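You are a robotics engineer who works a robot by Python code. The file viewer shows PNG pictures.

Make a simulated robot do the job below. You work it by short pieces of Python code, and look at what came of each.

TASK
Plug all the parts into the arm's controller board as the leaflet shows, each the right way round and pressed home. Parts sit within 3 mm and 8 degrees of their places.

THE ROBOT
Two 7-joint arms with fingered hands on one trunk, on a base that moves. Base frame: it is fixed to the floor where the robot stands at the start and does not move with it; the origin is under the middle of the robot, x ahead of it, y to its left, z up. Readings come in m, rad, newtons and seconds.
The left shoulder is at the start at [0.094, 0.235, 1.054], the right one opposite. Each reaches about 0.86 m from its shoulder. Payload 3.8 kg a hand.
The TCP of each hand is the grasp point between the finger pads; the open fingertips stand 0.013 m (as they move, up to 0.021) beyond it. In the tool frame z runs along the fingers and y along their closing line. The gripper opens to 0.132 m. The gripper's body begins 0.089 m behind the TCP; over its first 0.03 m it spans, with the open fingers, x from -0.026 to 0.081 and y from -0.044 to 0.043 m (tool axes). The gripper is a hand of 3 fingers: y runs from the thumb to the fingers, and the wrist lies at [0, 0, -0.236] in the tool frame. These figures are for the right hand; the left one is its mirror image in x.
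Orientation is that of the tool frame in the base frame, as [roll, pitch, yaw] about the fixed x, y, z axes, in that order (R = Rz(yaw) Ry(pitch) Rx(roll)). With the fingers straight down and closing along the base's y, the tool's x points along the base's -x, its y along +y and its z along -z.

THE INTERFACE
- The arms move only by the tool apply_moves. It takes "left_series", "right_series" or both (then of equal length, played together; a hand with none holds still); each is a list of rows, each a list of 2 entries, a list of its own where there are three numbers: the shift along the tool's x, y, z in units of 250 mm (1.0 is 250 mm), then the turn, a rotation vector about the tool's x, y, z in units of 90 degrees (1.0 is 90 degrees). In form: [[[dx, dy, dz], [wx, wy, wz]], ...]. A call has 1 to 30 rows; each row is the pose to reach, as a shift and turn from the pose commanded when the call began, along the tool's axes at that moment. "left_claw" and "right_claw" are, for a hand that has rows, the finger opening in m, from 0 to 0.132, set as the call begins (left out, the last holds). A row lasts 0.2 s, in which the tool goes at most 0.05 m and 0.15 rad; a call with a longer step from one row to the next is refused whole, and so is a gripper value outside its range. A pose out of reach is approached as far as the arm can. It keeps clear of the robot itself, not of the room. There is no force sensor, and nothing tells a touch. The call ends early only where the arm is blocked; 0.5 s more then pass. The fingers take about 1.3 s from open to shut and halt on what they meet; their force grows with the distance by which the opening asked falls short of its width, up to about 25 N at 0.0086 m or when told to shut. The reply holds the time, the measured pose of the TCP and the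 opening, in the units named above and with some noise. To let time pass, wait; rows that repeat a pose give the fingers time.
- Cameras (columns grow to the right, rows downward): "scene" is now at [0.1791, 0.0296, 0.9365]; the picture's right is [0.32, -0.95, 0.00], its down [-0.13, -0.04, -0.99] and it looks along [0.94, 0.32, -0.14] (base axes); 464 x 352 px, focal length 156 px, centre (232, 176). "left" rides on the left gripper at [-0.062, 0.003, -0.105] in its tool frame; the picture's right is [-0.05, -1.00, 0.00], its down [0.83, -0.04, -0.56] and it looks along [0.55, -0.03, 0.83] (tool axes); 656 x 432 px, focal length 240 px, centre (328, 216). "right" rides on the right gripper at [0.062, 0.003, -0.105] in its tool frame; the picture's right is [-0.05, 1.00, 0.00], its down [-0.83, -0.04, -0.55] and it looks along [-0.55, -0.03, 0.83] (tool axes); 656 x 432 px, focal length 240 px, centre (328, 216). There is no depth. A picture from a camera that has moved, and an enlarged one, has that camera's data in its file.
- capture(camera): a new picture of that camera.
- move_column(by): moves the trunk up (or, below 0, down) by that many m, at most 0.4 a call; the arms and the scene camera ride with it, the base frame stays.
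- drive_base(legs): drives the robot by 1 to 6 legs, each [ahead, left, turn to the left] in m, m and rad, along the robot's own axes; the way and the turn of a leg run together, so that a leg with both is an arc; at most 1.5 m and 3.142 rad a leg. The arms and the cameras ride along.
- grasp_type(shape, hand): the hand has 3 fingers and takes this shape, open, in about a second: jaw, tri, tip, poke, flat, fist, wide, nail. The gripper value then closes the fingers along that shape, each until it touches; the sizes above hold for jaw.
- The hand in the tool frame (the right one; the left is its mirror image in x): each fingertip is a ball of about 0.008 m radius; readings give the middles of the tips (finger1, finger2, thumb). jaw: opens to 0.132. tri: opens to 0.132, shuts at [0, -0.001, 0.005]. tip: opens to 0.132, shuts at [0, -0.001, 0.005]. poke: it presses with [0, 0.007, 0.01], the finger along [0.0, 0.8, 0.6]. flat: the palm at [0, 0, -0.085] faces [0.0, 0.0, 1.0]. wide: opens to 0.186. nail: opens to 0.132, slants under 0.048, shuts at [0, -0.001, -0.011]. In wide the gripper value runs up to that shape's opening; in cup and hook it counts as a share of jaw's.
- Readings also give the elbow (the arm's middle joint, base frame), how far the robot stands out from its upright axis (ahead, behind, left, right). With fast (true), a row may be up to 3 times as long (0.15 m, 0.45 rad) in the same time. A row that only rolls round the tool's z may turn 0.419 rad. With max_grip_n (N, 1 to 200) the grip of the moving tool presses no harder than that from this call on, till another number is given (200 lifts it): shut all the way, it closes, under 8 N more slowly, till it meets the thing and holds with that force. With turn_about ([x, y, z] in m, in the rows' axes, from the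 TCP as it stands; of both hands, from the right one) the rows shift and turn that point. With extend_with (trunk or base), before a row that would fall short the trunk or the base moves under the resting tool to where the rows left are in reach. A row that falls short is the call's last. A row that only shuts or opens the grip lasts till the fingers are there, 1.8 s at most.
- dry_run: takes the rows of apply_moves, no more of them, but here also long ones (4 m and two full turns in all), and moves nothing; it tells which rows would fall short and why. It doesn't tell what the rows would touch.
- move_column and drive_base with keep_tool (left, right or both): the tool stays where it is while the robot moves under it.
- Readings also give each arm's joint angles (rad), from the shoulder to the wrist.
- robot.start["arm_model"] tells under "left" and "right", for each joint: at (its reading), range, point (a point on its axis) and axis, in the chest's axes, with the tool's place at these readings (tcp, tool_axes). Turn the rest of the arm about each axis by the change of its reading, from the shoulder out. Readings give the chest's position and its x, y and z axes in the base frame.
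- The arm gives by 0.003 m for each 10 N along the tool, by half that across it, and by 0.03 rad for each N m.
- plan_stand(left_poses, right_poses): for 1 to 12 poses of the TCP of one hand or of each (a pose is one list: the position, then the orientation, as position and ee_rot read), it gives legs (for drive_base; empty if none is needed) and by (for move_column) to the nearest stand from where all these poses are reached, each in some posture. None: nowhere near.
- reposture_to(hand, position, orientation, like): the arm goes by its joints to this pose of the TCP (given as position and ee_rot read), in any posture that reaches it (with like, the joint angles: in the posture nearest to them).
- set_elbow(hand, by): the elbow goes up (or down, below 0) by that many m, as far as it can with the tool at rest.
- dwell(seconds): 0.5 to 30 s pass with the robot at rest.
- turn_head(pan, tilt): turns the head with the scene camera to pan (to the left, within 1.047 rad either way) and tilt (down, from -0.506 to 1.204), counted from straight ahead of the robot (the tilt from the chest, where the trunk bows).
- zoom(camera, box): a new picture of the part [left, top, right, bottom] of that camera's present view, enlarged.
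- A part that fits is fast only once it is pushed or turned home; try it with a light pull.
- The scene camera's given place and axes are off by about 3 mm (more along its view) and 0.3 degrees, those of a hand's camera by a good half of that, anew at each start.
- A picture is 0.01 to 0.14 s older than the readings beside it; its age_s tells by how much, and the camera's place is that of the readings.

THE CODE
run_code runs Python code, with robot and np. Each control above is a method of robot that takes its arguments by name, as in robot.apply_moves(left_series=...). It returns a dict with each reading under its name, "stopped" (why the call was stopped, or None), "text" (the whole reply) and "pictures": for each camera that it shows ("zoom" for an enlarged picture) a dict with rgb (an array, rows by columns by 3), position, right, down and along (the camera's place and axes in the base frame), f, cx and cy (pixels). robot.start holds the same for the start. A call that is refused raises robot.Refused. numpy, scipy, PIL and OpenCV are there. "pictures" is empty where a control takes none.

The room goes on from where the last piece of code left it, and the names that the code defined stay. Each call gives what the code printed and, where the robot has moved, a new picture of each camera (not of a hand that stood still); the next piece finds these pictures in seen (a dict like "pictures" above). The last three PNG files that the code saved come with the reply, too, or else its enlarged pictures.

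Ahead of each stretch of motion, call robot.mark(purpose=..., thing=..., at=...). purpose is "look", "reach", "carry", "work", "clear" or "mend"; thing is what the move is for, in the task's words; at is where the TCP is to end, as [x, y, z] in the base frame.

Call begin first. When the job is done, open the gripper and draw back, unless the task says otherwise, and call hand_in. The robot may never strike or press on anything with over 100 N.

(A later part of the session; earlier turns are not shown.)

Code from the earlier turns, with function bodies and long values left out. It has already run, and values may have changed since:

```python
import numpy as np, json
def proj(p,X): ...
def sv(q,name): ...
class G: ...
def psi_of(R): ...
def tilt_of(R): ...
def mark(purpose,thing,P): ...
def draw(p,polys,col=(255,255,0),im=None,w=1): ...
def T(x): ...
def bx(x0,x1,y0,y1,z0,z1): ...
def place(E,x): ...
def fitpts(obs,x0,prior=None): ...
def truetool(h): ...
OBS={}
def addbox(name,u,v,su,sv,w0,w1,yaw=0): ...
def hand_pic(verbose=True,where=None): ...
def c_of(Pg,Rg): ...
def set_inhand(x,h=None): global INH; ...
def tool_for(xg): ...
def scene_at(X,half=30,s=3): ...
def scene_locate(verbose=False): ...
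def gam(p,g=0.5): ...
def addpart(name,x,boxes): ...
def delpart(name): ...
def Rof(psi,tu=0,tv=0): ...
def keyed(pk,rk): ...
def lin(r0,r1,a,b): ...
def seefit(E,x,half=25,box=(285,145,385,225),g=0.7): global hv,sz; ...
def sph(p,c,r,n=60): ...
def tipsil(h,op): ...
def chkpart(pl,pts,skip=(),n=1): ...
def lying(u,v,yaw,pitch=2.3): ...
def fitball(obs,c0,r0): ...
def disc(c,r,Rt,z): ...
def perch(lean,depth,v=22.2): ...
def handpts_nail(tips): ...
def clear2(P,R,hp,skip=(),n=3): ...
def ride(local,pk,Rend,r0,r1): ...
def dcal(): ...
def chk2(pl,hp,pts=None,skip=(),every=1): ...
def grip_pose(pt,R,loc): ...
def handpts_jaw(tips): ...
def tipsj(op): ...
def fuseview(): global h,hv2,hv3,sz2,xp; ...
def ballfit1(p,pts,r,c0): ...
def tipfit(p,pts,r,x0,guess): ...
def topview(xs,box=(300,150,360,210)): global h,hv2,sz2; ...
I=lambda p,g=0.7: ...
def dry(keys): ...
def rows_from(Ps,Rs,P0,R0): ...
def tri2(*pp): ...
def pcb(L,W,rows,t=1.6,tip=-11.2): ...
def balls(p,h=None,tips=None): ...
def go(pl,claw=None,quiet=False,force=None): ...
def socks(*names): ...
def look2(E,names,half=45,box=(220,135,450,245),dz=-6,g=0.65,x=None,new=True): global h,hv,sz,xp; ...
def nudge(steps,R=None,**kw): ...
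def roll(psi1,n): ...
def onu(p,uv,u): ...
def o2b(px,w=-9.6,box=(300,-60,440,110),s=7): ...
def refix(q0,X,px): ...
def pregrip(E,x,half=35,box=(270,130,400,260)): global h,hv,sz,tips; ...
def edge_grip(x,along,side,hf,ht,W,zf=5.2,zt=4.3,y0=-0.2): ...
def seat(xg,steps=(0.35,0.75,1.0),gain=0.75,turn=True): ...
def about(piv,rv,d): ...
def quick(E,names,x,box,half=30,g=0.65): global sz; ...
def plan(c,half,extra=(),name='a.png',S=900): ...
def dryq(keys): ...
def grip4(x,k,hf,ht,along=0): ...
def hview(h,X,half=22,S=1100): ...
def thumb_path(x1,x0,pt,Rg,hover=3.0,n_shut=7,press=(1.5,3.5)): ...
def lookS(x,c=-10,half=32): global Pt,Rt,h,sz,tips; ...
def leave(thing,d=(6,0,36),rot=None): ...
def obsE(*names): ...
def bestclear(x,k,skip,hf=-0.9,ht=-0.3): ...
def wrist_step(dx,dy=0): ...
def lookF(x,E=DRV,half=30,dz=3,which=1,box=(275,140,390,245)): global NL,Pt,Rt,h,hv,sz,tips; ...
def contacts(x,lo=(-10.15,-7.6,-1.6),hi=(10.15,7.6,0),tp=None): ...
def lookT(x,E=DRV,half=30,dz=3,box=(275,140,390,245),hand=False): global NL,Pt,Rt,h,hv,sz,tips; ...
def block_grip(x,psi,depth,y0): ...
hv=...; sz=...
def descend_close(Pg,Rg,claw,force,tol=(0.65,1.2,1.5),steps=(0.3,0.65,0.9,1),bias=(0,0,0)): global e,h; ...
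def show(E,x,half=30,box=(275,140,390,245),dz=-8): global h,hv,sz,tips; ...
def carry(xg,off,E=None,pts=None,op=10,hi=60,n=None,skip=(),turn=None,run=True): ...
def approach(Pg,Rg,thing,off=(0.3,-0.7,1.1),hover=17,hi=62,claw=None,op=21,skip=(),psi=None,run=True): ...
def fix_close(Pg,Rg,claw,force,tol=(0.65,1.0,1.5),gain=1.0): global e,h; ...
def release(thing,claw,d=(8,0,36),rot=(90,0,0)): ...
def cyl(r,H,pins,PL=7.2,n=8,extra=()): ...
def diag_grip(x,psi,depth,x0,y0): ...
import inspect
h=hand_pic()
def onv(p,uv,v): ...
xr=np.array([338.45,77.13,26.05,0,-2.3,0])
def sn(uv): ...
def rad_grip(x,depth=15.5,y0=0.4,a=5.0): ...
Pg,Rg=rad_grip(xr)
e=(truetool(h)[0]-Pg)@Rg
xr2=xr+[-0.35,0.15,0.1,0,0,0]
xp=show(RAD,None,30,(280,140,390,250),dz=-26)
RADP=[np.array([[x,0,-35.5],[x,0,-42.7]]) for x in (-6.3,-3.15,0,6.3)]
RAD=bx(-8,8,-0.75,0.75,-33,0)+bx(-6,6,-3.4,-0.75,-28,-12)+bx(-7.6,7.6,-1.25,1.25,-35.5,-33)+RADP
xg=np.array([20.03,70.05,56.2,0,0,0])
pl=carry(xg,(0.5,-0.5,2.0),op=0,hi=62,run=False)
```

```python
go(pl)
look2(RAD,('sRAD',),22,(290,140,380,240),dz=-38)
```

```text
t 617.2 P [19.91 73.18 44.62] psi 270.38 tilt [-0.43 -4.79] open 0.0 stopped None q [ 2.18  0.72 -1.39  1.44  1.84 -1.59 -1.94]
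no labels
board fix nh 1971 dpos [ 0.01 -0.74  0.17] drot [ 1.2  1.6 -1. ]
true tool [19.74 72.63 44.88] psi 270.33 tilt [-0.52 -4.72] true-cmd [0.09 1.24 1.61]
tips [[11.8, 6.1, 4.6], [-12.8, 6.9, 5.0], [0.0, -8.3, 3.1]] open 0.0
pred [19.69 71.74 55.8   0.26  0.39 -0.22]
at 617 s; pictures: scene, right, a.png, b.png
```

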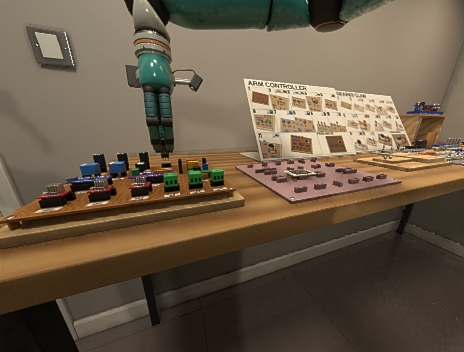

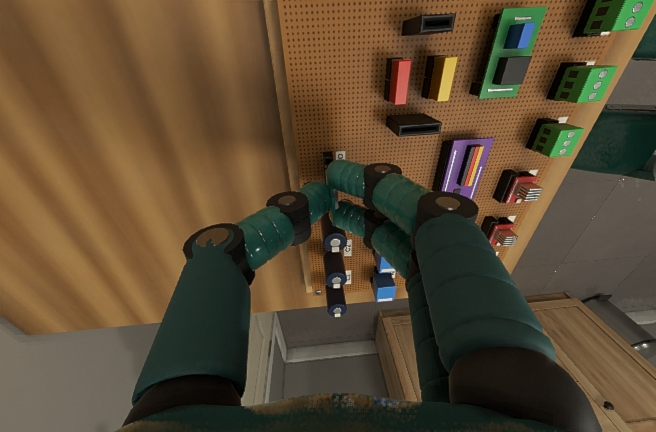

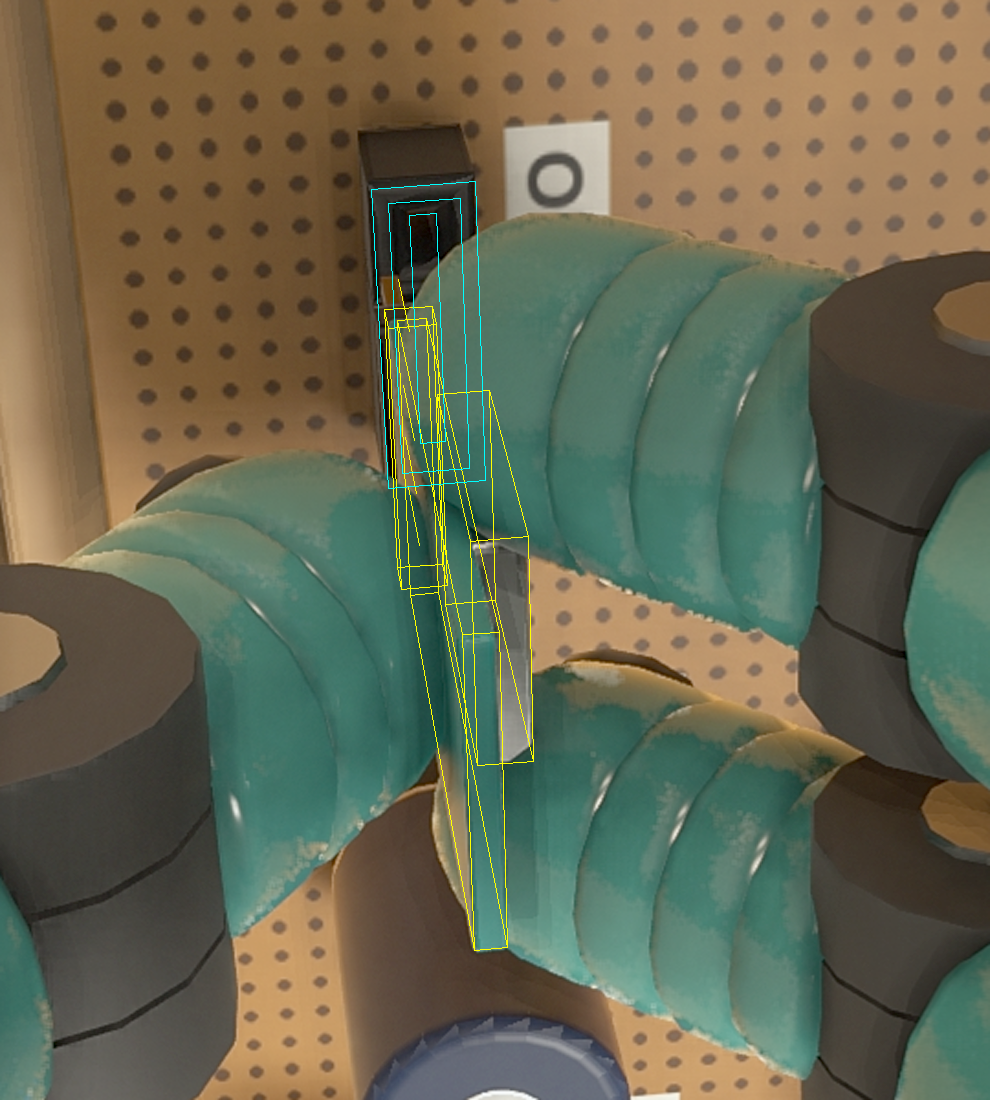

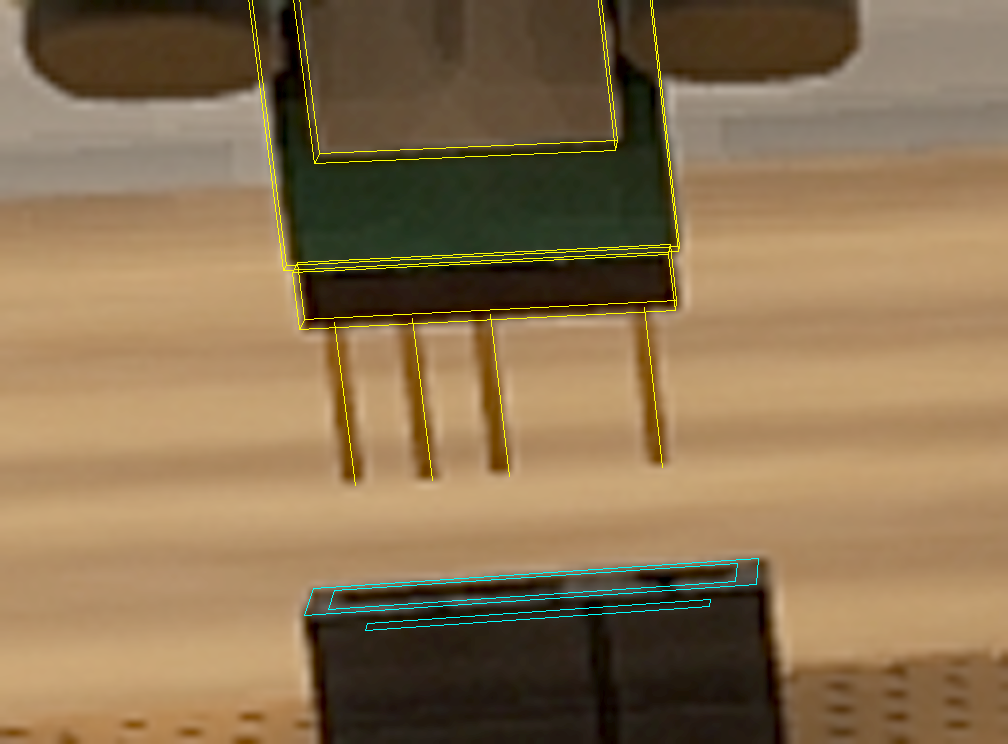

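```python
obs=[(hv,[[6.3,0,-42.7],[8,0.75,0],[8,-0.75,0],[-8,0.75,0],[-8,-0.75,0],[7.6,1.25,-35.5]],[(389,277),(463,636),(498,634),(475,950),(507,948),(379,310)]),
     (sz,[[-6.3,0,-42.7],[-3.15,0,-42.7],[0,0,-42.7],[6.3,0,-42.7]],[(349,483),(424,479),(498,473),(654,464)])]
xf,res=fitpts(obs,xp,prior=[2,2,2,3,3,3]);print(xf.round(2),np.round(res,2))
set_inhand(xf,h);t,R=T(xf);print('pin centre',(t+R@np.array([0,0,-42.7])).round(2),'right pin',(t+R@np.array([6.3,0,-42.7])).round(2))
xg=np.array([20.03,70.05,52.5,0,0,0]);Pg,Rg=tool_for(xg);Pc,Rc=c_of(Pg,Rg);print((Pc-G.cmd[0]).round(2),psi_of(Rc),tilt_of(Rc),tilt_of(G.cmd[1]))
```

```text
[19.69 71.77 55.82  0.85  0.77 -0.19] [ 0.09  0.45 -0.02 -0.04  0.04 -0.08 -0.04  0.07  0.03  0.02 -0.06  0.25  0.01 -0.02  0.13 -0.02  0.29  0.08  0.13  0.14  0.    0.    0.    0.03  0.02  0.  ]
in hand [ -0.15   1.75 -10.83]
pin centre [19.12 72.4  13.13] right pin [25.42 72.38 13.04]
[ 0.48 -1.88 -3.33] 270.6509280792176 [ 0.6665 -5.8223] [-0.1209 -4.9795]
at 617 s; pictures: none, as the robot has not moved
```

```python
d=Pc-G.cmd[0]
nudge([d*[0.7,0.7,0.4],d*[1,1,0.8],d],R=Rc)
look2(RAD,('sRAD',),22,(290,140,380,240),dz=-38)
t,R=T(xp);print('pin centre',(t+R@np.array([0,0,-42.7])).round(2))
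```

```text
t 617.9 P [20.66 69.46 41.52] psi 270.65 tilt [ 0.41 -5.92] open 0.0 stopped None q [ 2.18  0.7  -1.39  1.43  1.84 -1.61 -1.95]
no labels
board fix nh 1986 dpos [-0.66 -0.14 -0.57] drot [ 1.6 -0.4  1.2]
true tool [20.05 69.41 40.91] psi 270.72 tilt [ 0.44 -5.83] true-cmd [-0.08 -0.09  0.97]
tips [[11.8, 6.1, 4.6], [-12.8, 6.9, 5.0], [0.0, -8.3, 3.1]] open 0.0
pred [19.83 68.77 51.86 -0.27 -0.15  0.27]
pin centre [19.95 68.57  9.16]
at 618 s; pictures: scene, right, a.png, b.png
```

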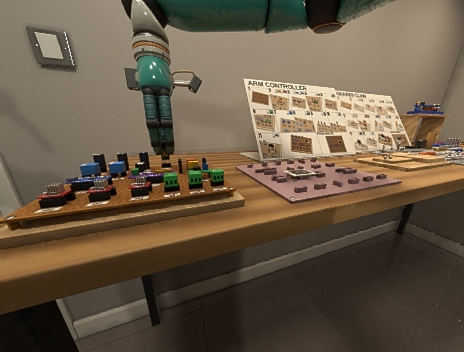

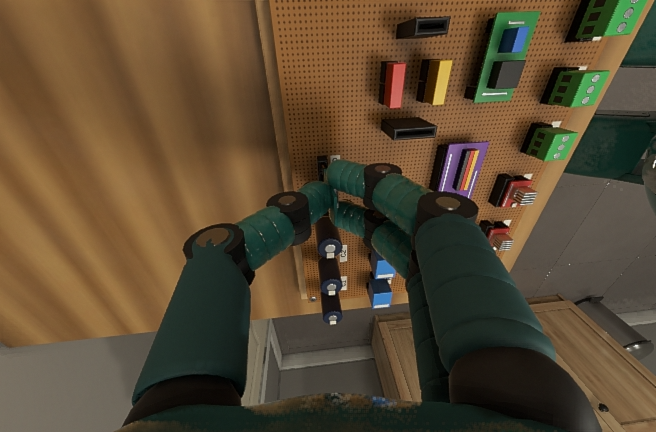

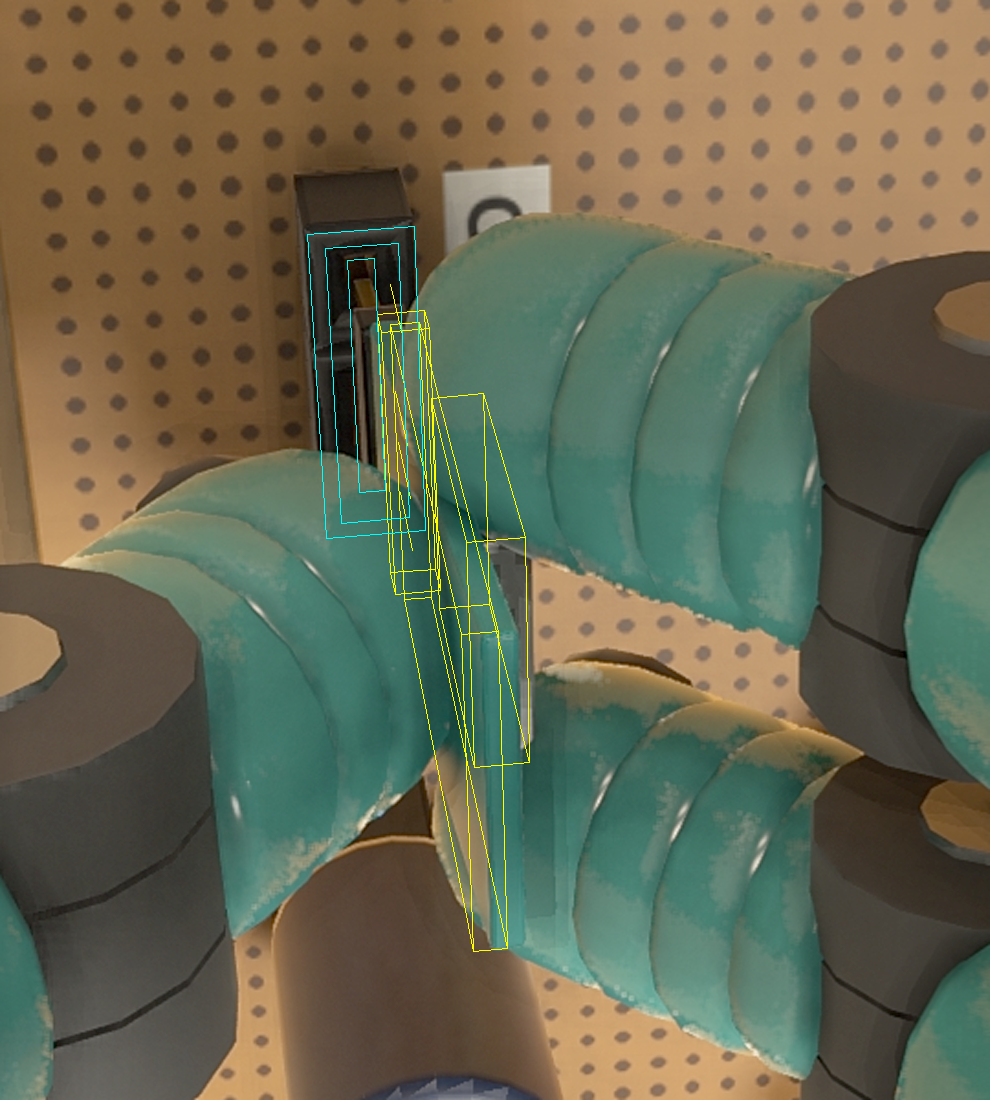

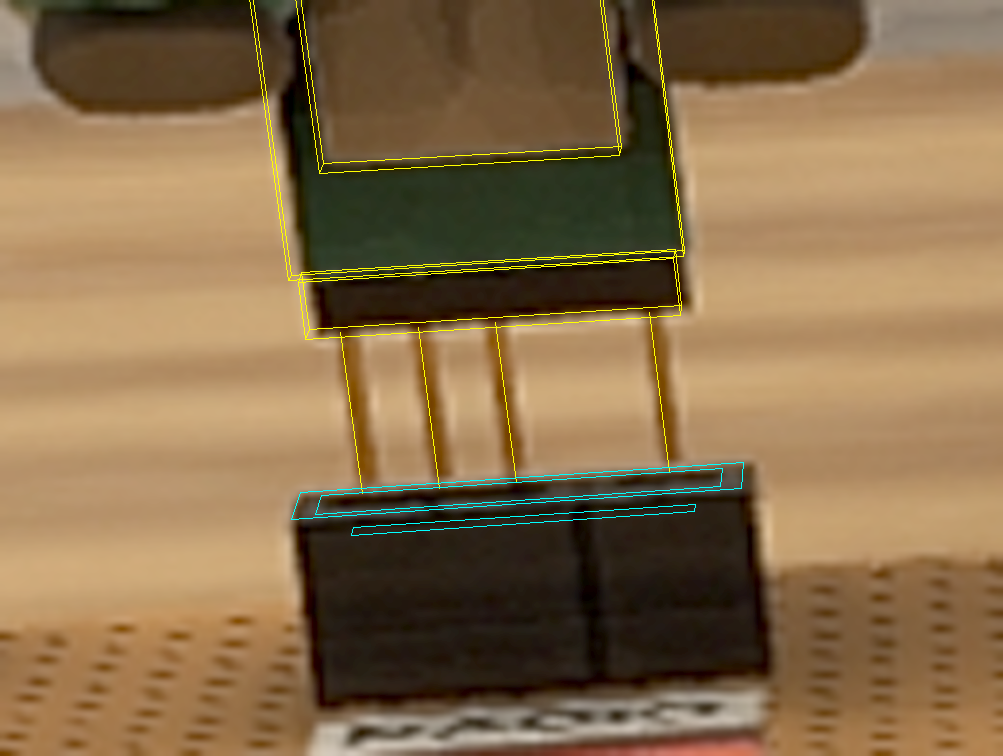

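```python
obs=[(hv,[[6.7,0,-42.7],[8,0.75,0],[8,-0.75,0],[-8,0.75,0],[-8,-0.75,0],[7.6,1.25,-35.5]],[(362,281),(481,639),(516,637),(491,950),(524,948),(355,311)]),
     (sz,[[-6.3,0,-42],[-3.15,0,-42],[0,0,-42],[6.3,0,-42]],[(366,472),(440,467),(513,462),(670,452)])]
xf,res=fitpts(obs,xp,prior=[2,2,2,5,3,3]);print(xf.round(2),np.round(res,2))
t,R=T(xf);print('pin centre',(t+R@np.array([0,0,-42.7])).round(2),'grip pt',(t+R@np.array([0,0,-15])).round(2))
draw(hv,socks('sRAD'),col=(0,255,255),im=draw(gam(hv,0.6),place(RAD,xf))).save('a.png');draw(sz,socks('sRAD'),col=(0,255,255),im=draw(gam(sz,0.6),place(RAD,xf))).save('b.png')
```

```text
[19.63 68.02 51.76  2.83 -0.48  0.22] [-0.01 -0.08 -0.01 -0.05  0.03 -0.13 -0.03  0.11 -0.02  0.01  0.03  0.31 -0.11  0.08  0.04  0.04  0.22  0.   -0.02 -0.07 -0.02 -0.06 -0.01  0.09 -0.02 -0.  ]
pin centre [19.98 70.13  9.11] grip pt [19.75 68.77 36.78]
at 618 s; pictures: a.png, b.png
```

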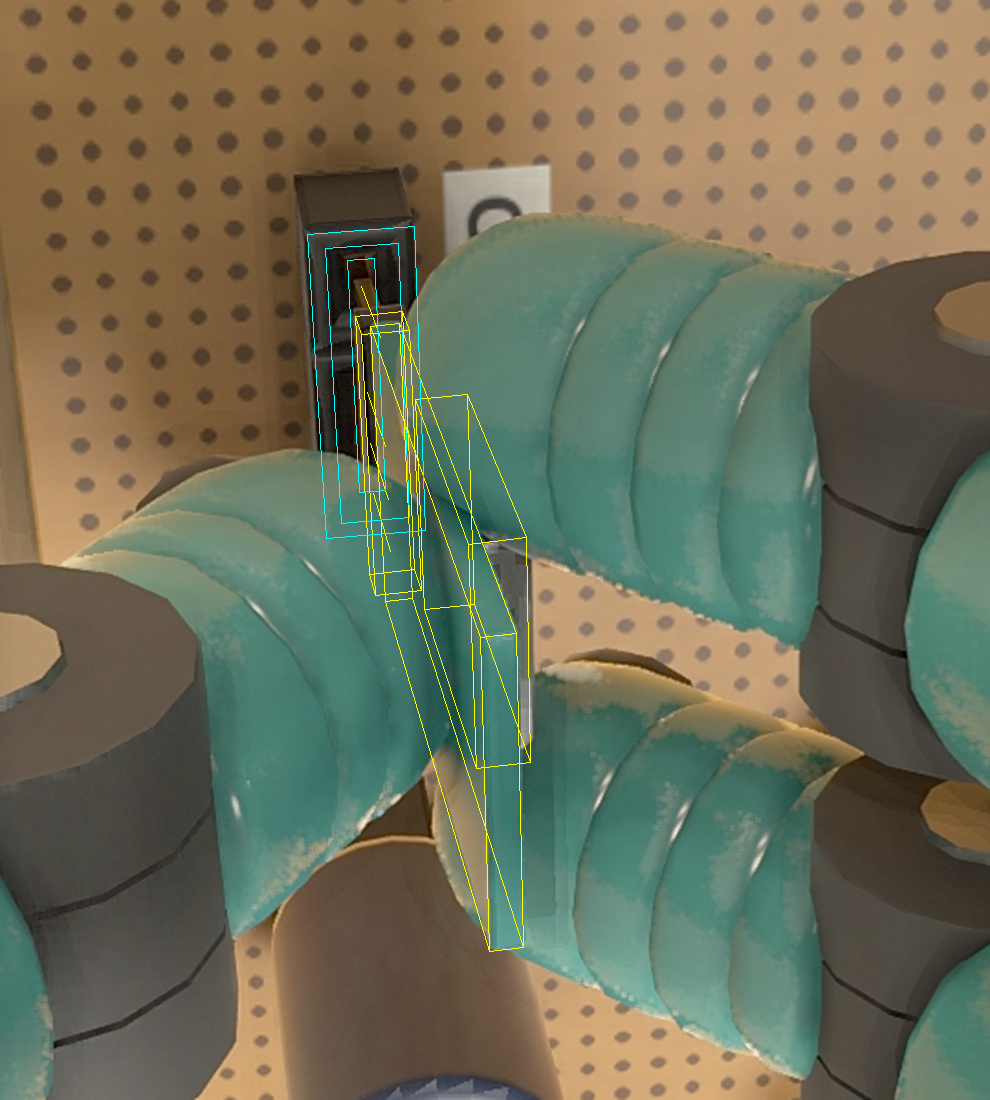

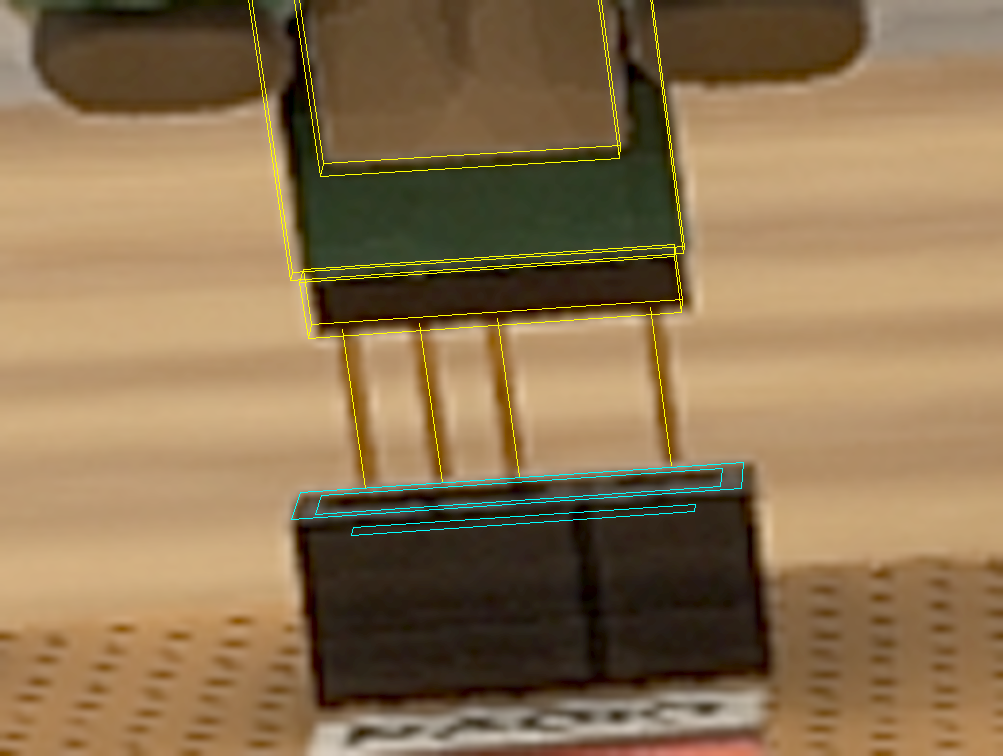

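```python
nudge([(0.1,0.4,-0.5),(0.15,0.8,-1.1),(0.2,0.9,-1.6)])
look2(RAD,('sRAD',),22,(290,140,380,240),x=[20.03,70.05,50.3,0,0,0],dz=-36)
```

```text
t 618.7 P [19.38 70.96 40.02] psi 270.65 tilt [ 0.41 -5.92] open 0.0 stopped None q [ 2.18  0.7  -1.39  1.43  1.84 -1.61 -1.95]
no labels
board fix nh 1984 dpos [ 0.89 -0.55 -0.03] drot [ 1.9 -0.3  0.9]
true tool [20.32 70.55 39.95] psi 270.70 tilt [ 0.44 -5.81] true-cmd [-0.01  0.15  1.6 ]
tips [[11.8, 6.1, 4.6], [-12.8, 6.9, 5.0], [0.0, -8.3, 3.1]] open 0.0
pred [20.03 70.05 50.3   0.    0.    0.  ]
at 619 s; pictures: scene, a.png, b.png
```

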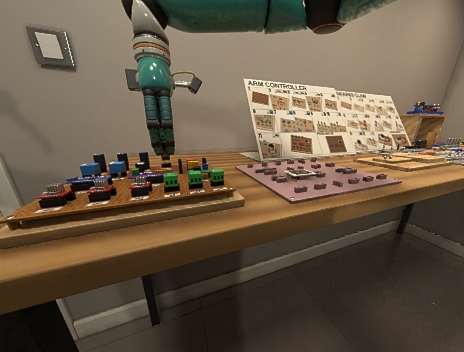

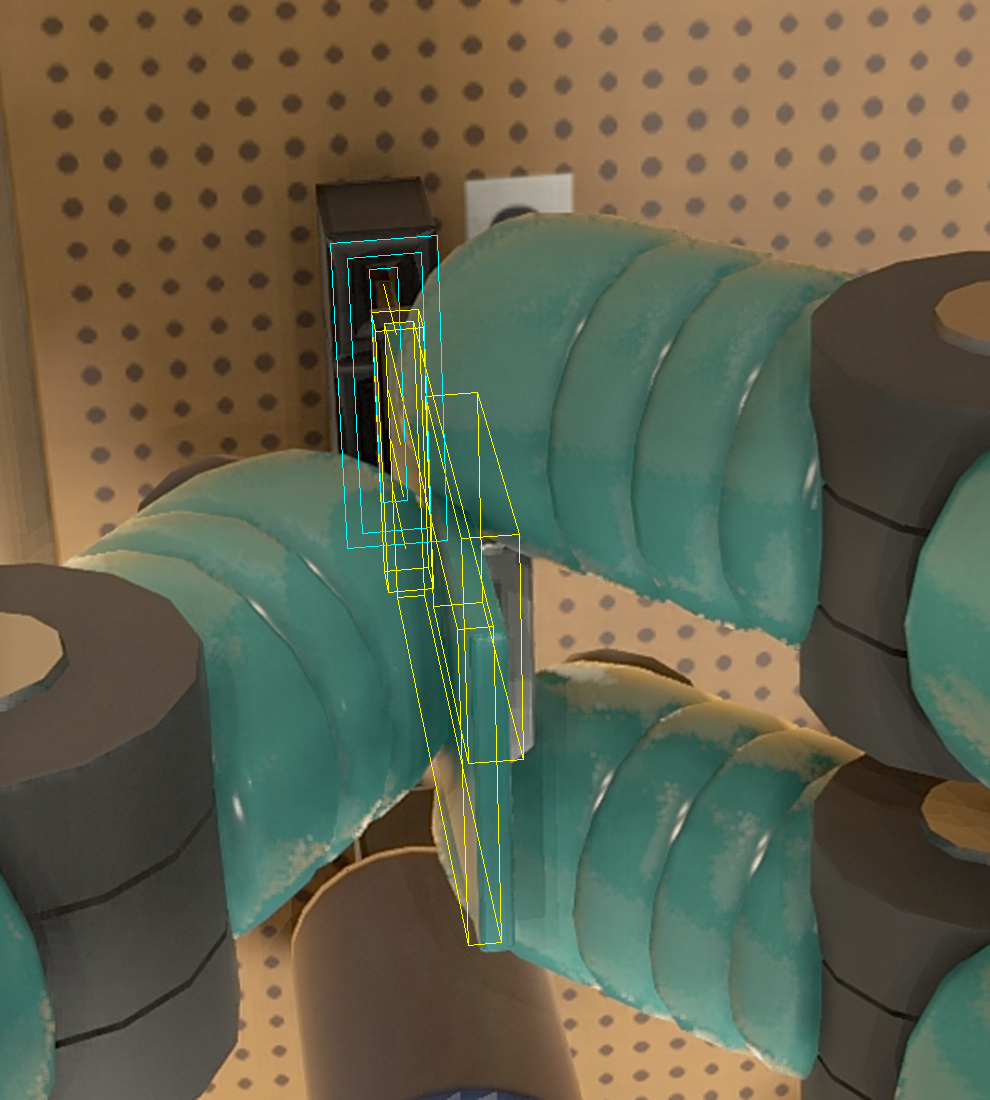

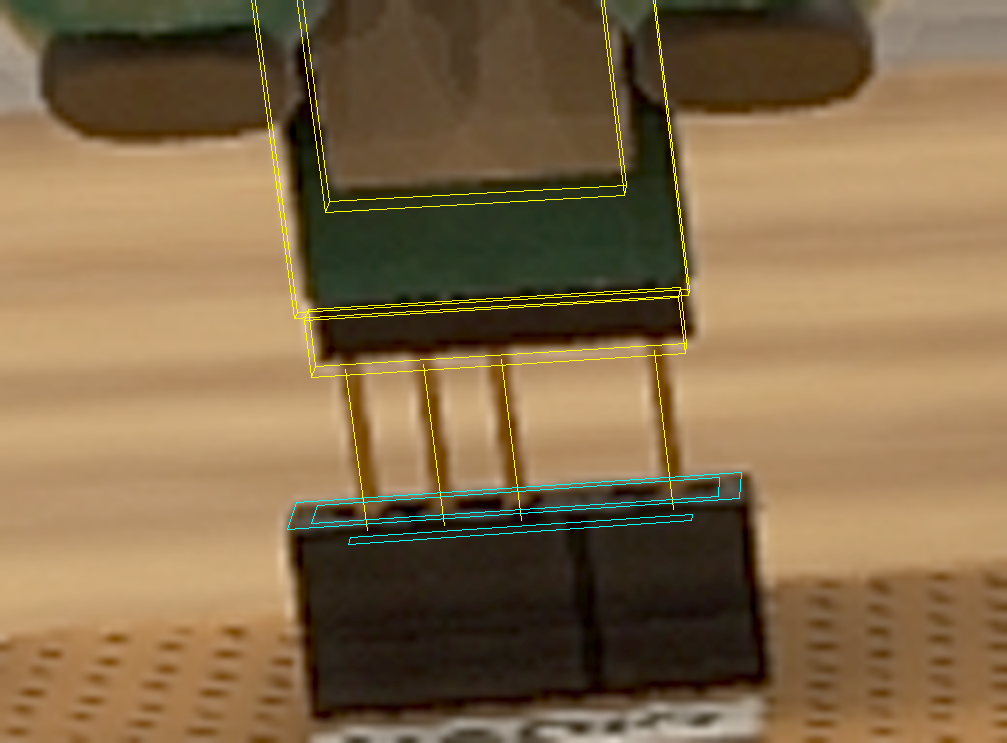

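```python
mark('work','radio',G.cmd[0]+[0.3,0.2,-6.5])
nudge([(0,0.1,-.2),(0.05,0.15,-.7),(.1,0.2,-1.6),(.15,0.2,-3.2),(.2,0.2,-4.9),(.3,0.2,-6.5)],claw=0,force=14)
look2(RAD,('sRAD',),22,(290,140,380,240),x=[20.03,70.05,47,0,0,0],dz=-33)
```

```text
t 620.1 P [19.67 71.62 36.52] psi 270.66 tilt [ 0.35 -5.81] open 0.0 stopped None q [ 2.17  0.7  -1.39  1.43  1.84 -1.6  -1.95]
no labels
board fix nh 1882 dpos [-0.04 -1.28 -0.12] drot [ 1.4 -0.3  0.7]
true tool [19.67 70.44 36.36] psi 270.70 tilt [ 0.38 -5.73] true-cmd [-0.95 -0.16  4.52]
tips [[12.1, 4.5, 4.7], [-11.6, 5.7, 4.0], [0.9, -6.8, 2.8]] open 0.0
pred [20.03 70.05 47.    0.    0.    0.  ]
at 620 s; pictures: scene, right, a.png, b.png
```

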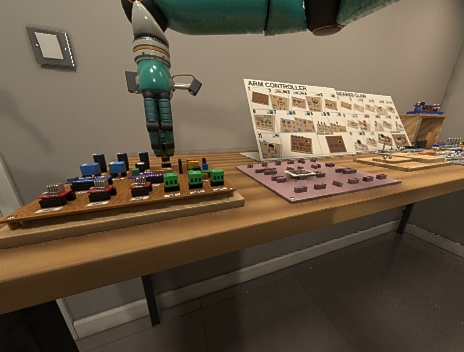

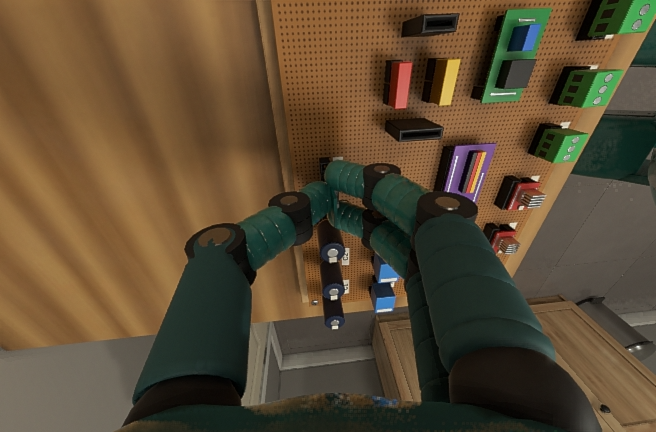

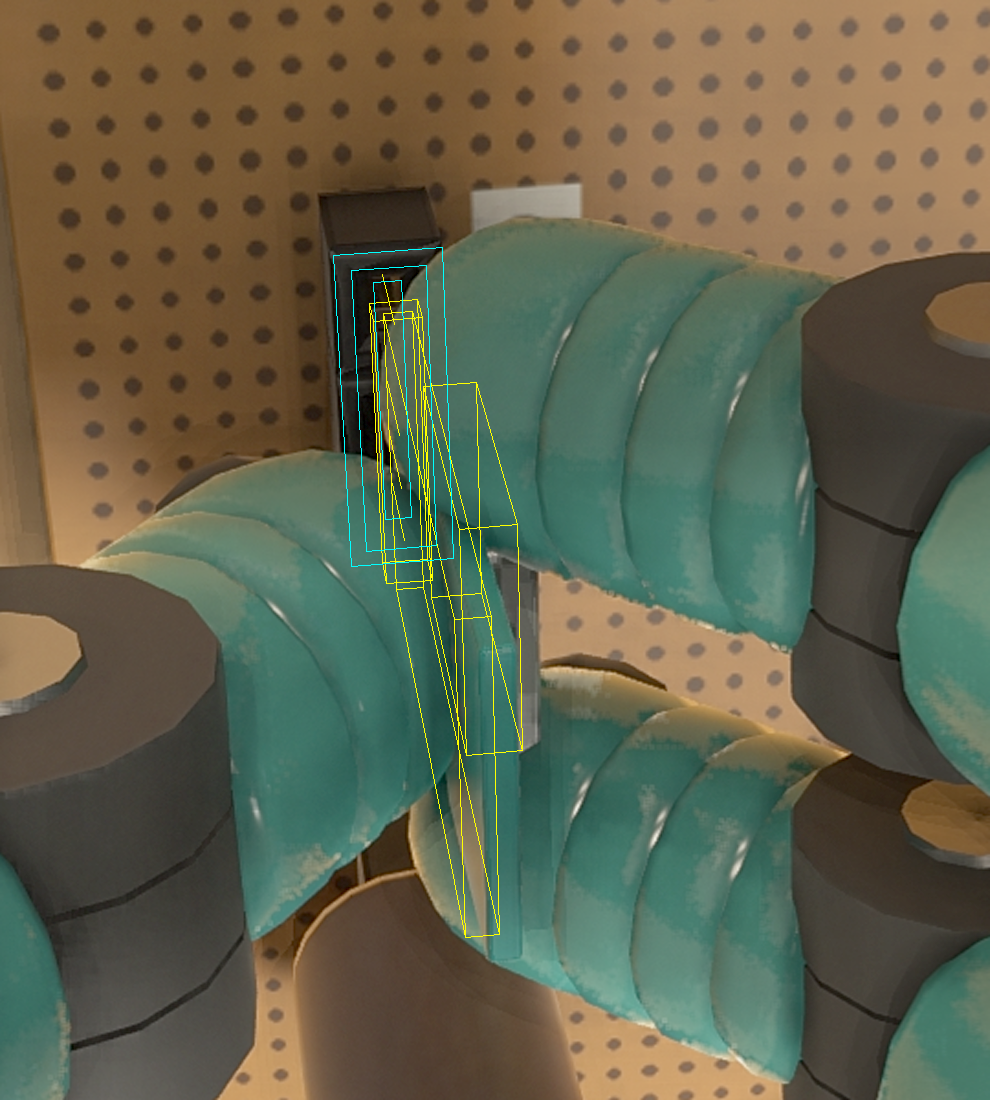

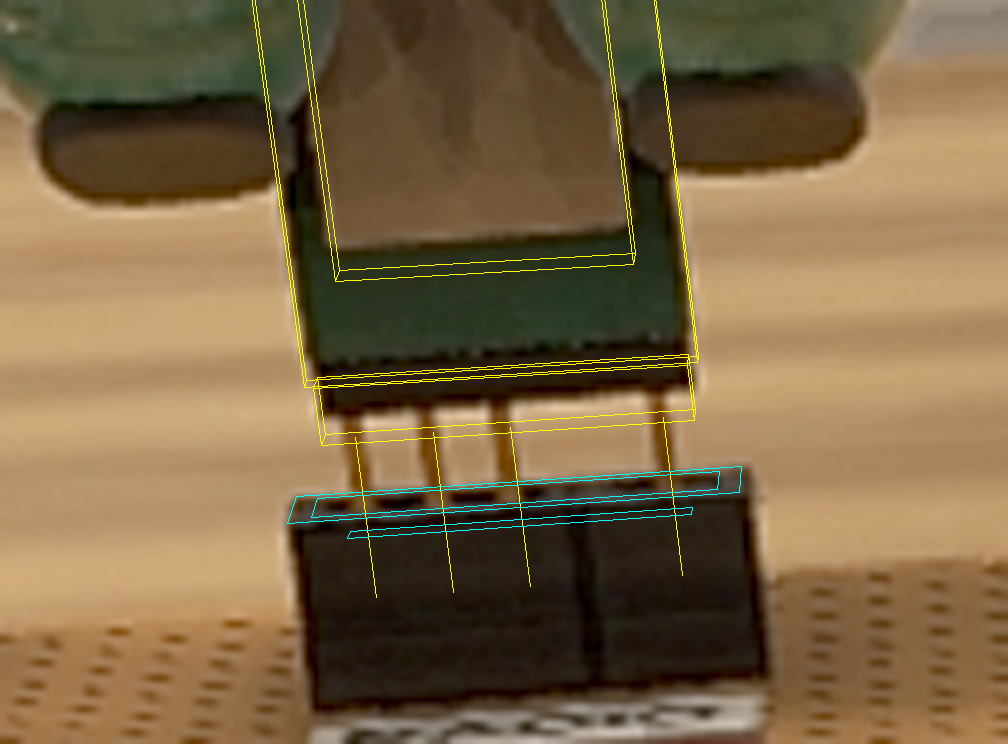

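```python
nudge([(0.3,0.3,-1.5),(0.5,0.5,-3.2),(0.7,0.6,-5),(0.85,0.6,-6.8),(1.0,0.6,-8.4)],claw=0,force=17)
look2(RAD,('sRAD',),22,(290,140,380,240),x=[20.03,70.05,44,0,0,0],dz=-30)
```

```text
t 621.3 P [20.63 71.38 30.62] psi 270.74 tilt [ 0.19 -5.64] open 0.0 stopped None q [ 2.16  0.7  -1.39  1.43  1.83 -1.59 -1.95]
no labels
board fix nh 1915 dpos [ 0.11 -0.13  0.31] drot [-0.1  0.9  1.4]
true tool [20.65 71.16 30.99] psi 270.82 tilt [ 0.14 -5.64] true-cmd [-0.98 -0.05  7.54]
tips [[12.0, 5.3, 5.3], [-11.6, 5.7, 4.0], [0.0, -6.5, 3.3]] open 0.0
pred [20.03 70.05 44.    0.    0.    0.  ]
at 621 s; pictures: scene, right, a.png, b.png
```

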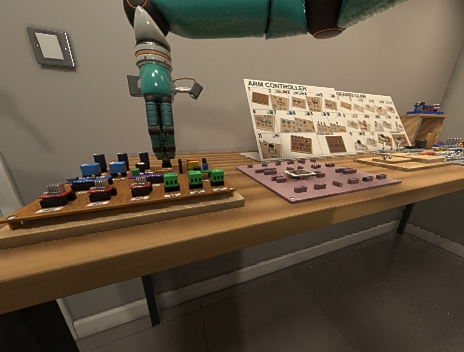

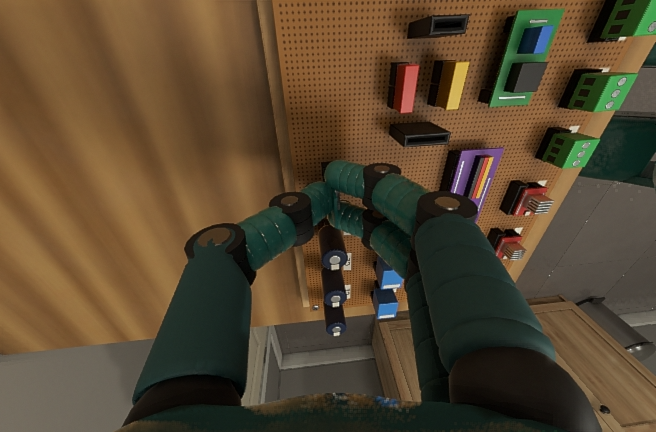

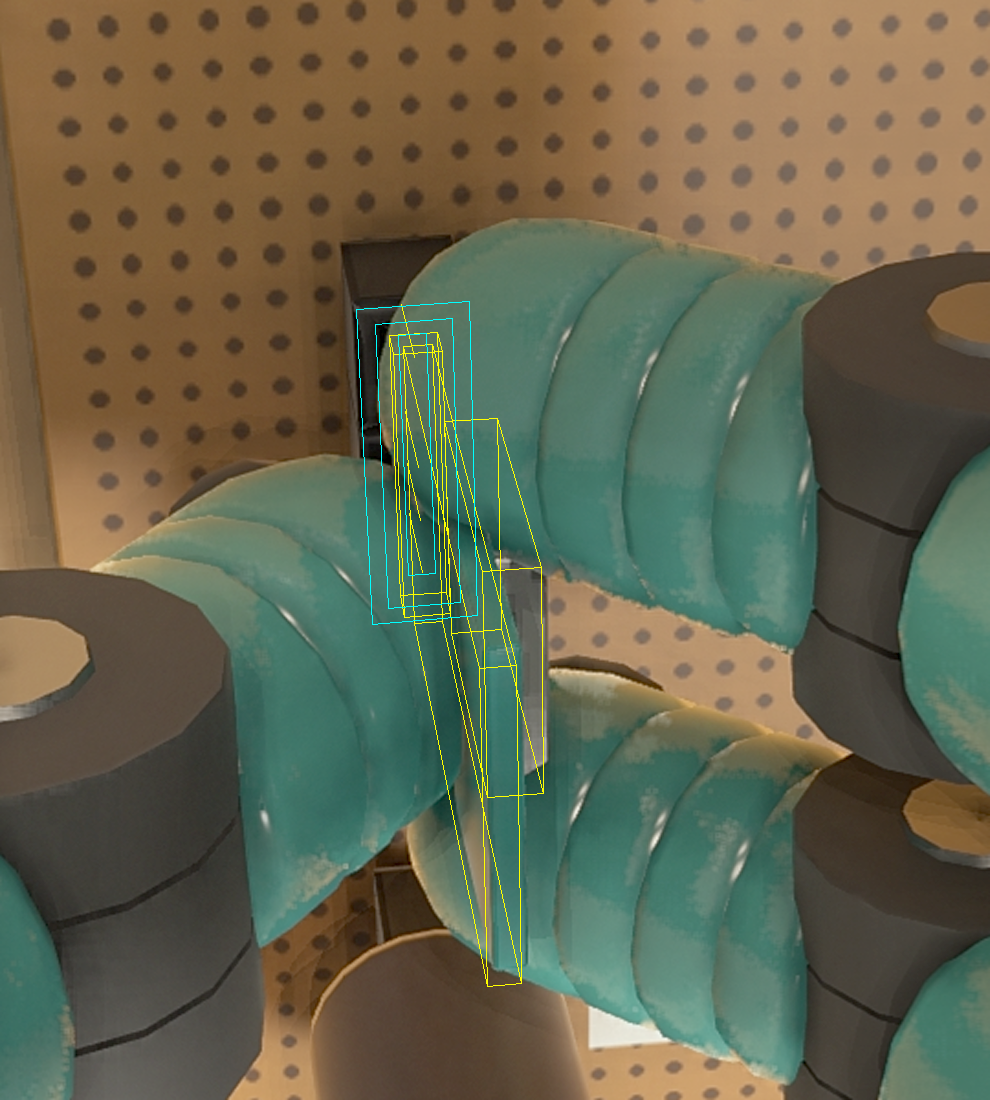

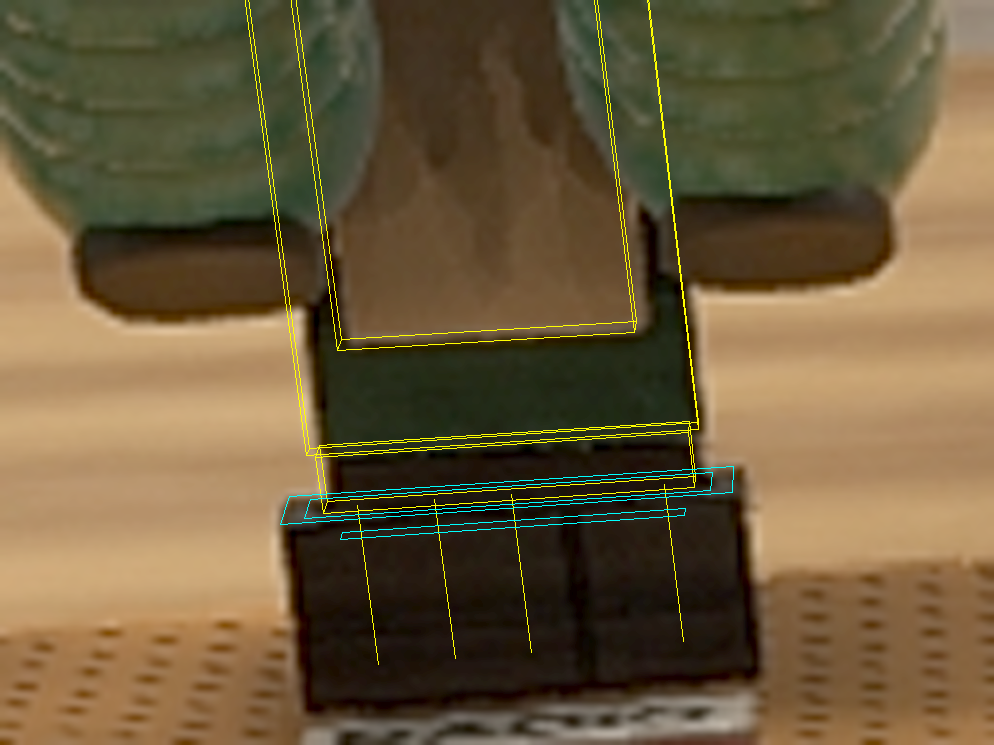

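```python
nudge([(-0.3,0,-1.2),(-0.4,0,-1.4),(-0.6,0,2),(-0.9,0,5.5),(-1.2,0,7.8)])
look2(RAD,('sRAD',),22,(290,140,380,240),x=[20.03,70.05,44,0,0,0],dz=-30)
```

```text
t 622.5 P [19.62 71.92 31.52] psi 270.59 tilt [ 0.47 -6.03] open 0.0 stopped None q [ 2.16  0.7  -1.39  1.43  1.83 -1.6  -1.95]
no labels
board fix nh 1936 dpos [ 0.79 -0.78  0.47] drot [2.8 0.7 1.9]
true tool [20.36 71.31 32.  ] psi 270.70 tilt [ 0.44 -5.87] true-cmd [-0.07  0.11  0.76]
tips [[12.4, 4.8, 5.4], [-11.6, 5.7, 4.0], [0.0, -6.5, 3.3]] open 0.0
pred [20.03 70.05 44.    0.    0.    0.  ]
at 623 s; pictures: scene, a.png, b.png
```

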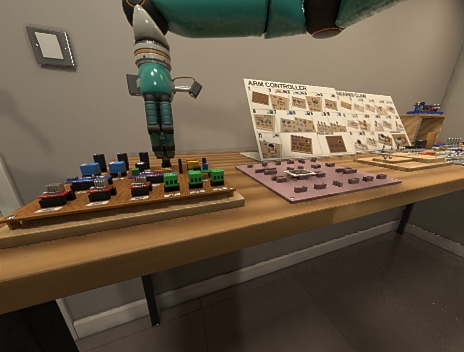

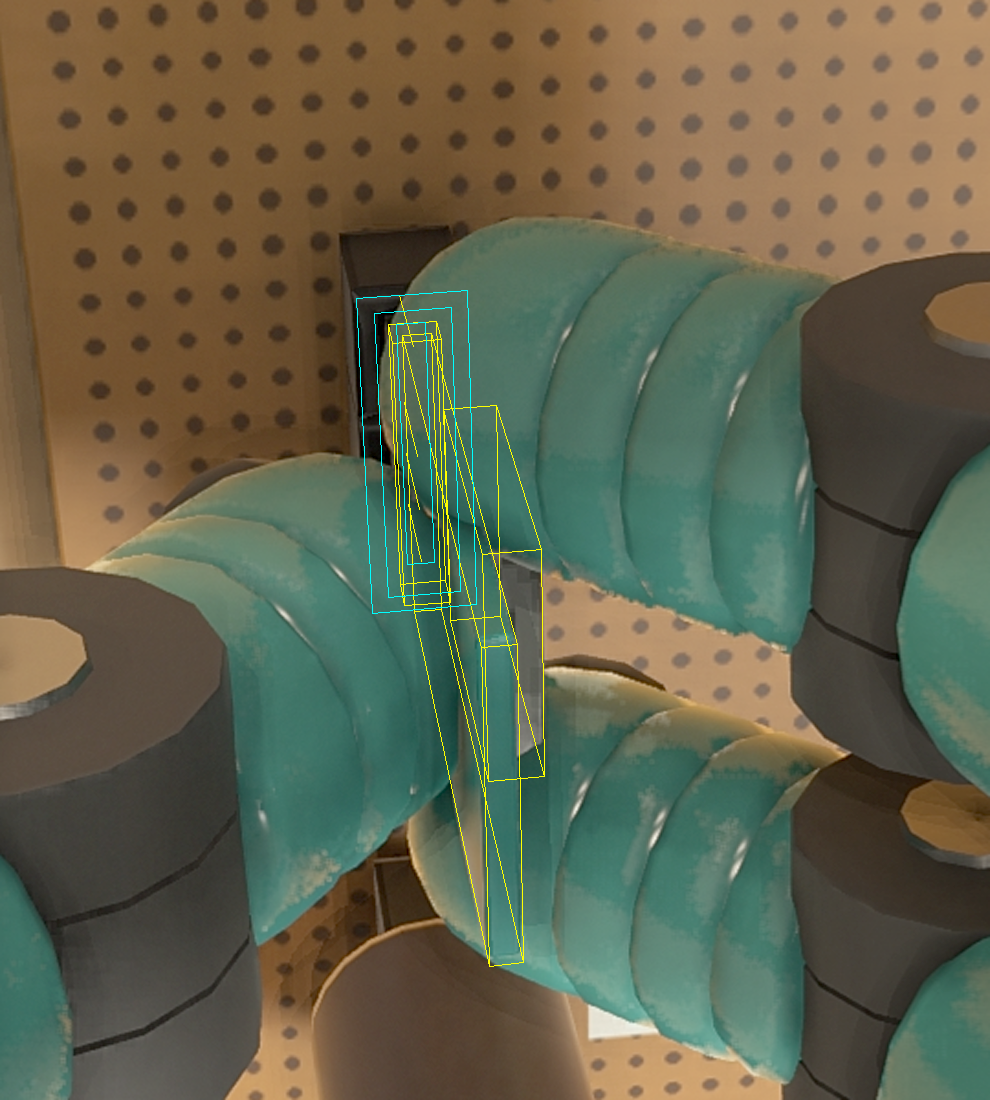

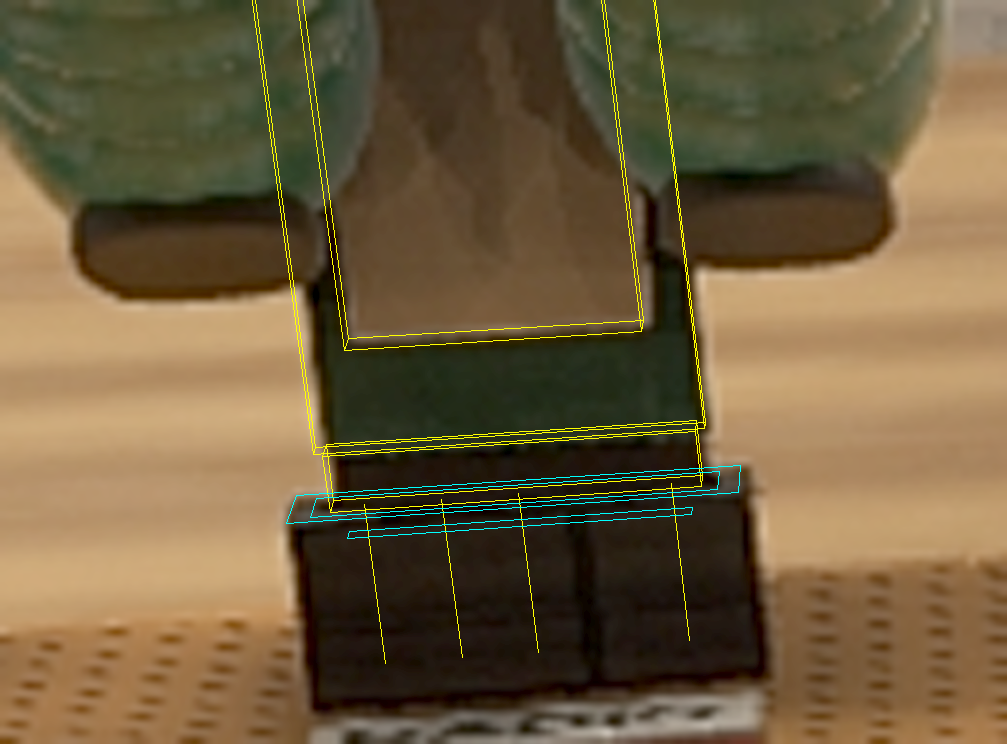

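```python
release('radio',12,d=(6,0,36),rot=(270,0,-2))
addbox('RAD',20,68.7,16,4.3,8.5,44)
h=hand_pic();hRD=h
scene_locate()
s2=scene_at(np.array([271,-31.7,-9]),42);sv(gam(s2,0.7),'a.png')
print({k:OBS[k] for k in OBS if k.startswith(('disp','hD','sdisp','red','yellow','sF'))})
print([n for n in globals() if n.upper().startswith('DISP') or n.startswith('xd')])
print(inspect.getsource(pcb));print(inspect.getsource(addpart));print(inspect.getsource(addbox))
ims=[]
for nm in ('pT','hP','hN','hK','hA','hRa','hRb'):
    hh=globals()[nm];c=proj(hh,np.array([271,-31.7,-7.]));print(nm,hh['position'].round(0),(c/np.array(hh['rgb'].shape[1::-1])).round(2))
```

```text
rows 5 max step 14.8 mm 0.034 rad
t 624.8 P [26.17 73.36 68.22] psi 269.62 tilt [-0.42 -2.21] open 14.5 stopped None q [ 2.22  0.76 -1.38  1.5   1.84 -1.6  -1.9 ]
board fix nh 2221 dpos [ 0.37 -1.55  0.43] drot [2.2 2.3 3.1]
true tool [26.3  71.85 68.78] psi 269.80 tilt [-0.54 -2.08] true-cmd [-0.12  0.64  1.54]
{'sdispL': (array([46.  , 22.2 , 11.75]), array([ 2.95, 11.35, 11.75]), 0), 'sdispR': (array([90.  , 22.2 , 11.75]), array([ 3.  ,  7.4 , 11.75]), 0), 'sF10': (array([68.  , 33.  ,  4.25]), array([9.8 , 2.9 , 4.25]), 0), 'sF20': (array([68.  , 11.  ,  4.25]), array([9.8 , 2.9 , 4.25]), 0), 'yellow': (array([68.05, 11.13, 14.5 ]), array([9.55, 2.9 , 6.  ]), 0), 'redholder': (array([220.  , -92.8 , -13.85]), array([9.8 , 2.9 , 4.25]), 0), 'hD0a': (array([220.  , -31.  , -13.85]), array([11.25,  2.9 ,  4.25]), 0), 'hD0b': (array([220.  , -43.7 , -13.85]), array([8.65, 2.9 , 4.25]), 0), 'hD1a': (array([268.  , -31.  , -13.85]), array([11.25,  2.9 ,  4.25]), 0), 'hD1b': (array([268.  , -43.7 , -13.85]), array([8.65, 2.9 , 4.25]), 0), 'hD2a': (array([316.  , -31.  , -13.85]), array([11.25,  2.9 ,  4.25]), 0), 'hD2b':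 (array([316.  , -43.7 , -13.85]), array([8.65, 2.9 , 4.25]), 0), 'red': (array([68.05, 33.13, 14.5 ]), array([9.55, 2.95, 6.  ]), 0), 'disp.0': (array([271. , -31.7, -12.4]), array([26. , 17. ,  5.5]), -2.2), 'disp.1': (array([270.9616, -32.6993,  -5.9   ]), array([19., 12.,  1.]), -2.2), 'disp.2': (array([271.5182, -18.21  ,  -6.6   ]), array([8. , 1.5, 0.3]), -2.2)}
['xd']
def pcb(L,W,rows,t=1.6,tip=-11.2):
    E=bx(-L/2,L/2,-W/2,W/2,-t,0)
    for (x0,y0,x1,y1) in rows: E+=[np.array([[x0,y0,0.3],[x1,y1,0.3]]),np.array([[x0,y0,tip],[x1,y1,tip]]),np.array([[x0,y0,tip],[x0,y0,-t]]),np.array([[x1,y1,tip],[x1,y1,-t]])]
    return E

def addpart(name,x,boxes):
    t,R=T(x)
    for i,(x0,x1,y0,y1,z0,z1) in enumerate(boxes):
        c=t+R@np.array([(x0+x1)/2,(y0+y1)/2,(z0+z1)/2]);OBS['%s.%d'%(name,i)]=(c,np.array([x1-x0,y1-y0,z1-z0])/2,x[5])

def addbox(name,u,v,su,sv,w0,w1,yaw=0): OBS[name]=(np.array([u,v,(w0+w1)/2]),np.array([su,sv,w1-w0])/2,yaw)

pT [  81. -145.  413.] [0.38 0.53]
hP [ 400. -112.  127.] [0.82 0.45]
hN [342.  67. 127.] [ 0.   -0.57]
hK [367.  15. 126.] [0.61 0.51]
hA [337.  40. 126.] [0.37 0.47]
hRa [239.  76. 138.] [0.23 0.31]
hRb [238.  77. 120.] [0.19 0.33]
at 625 s; pictures: scene, right, a.png
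```

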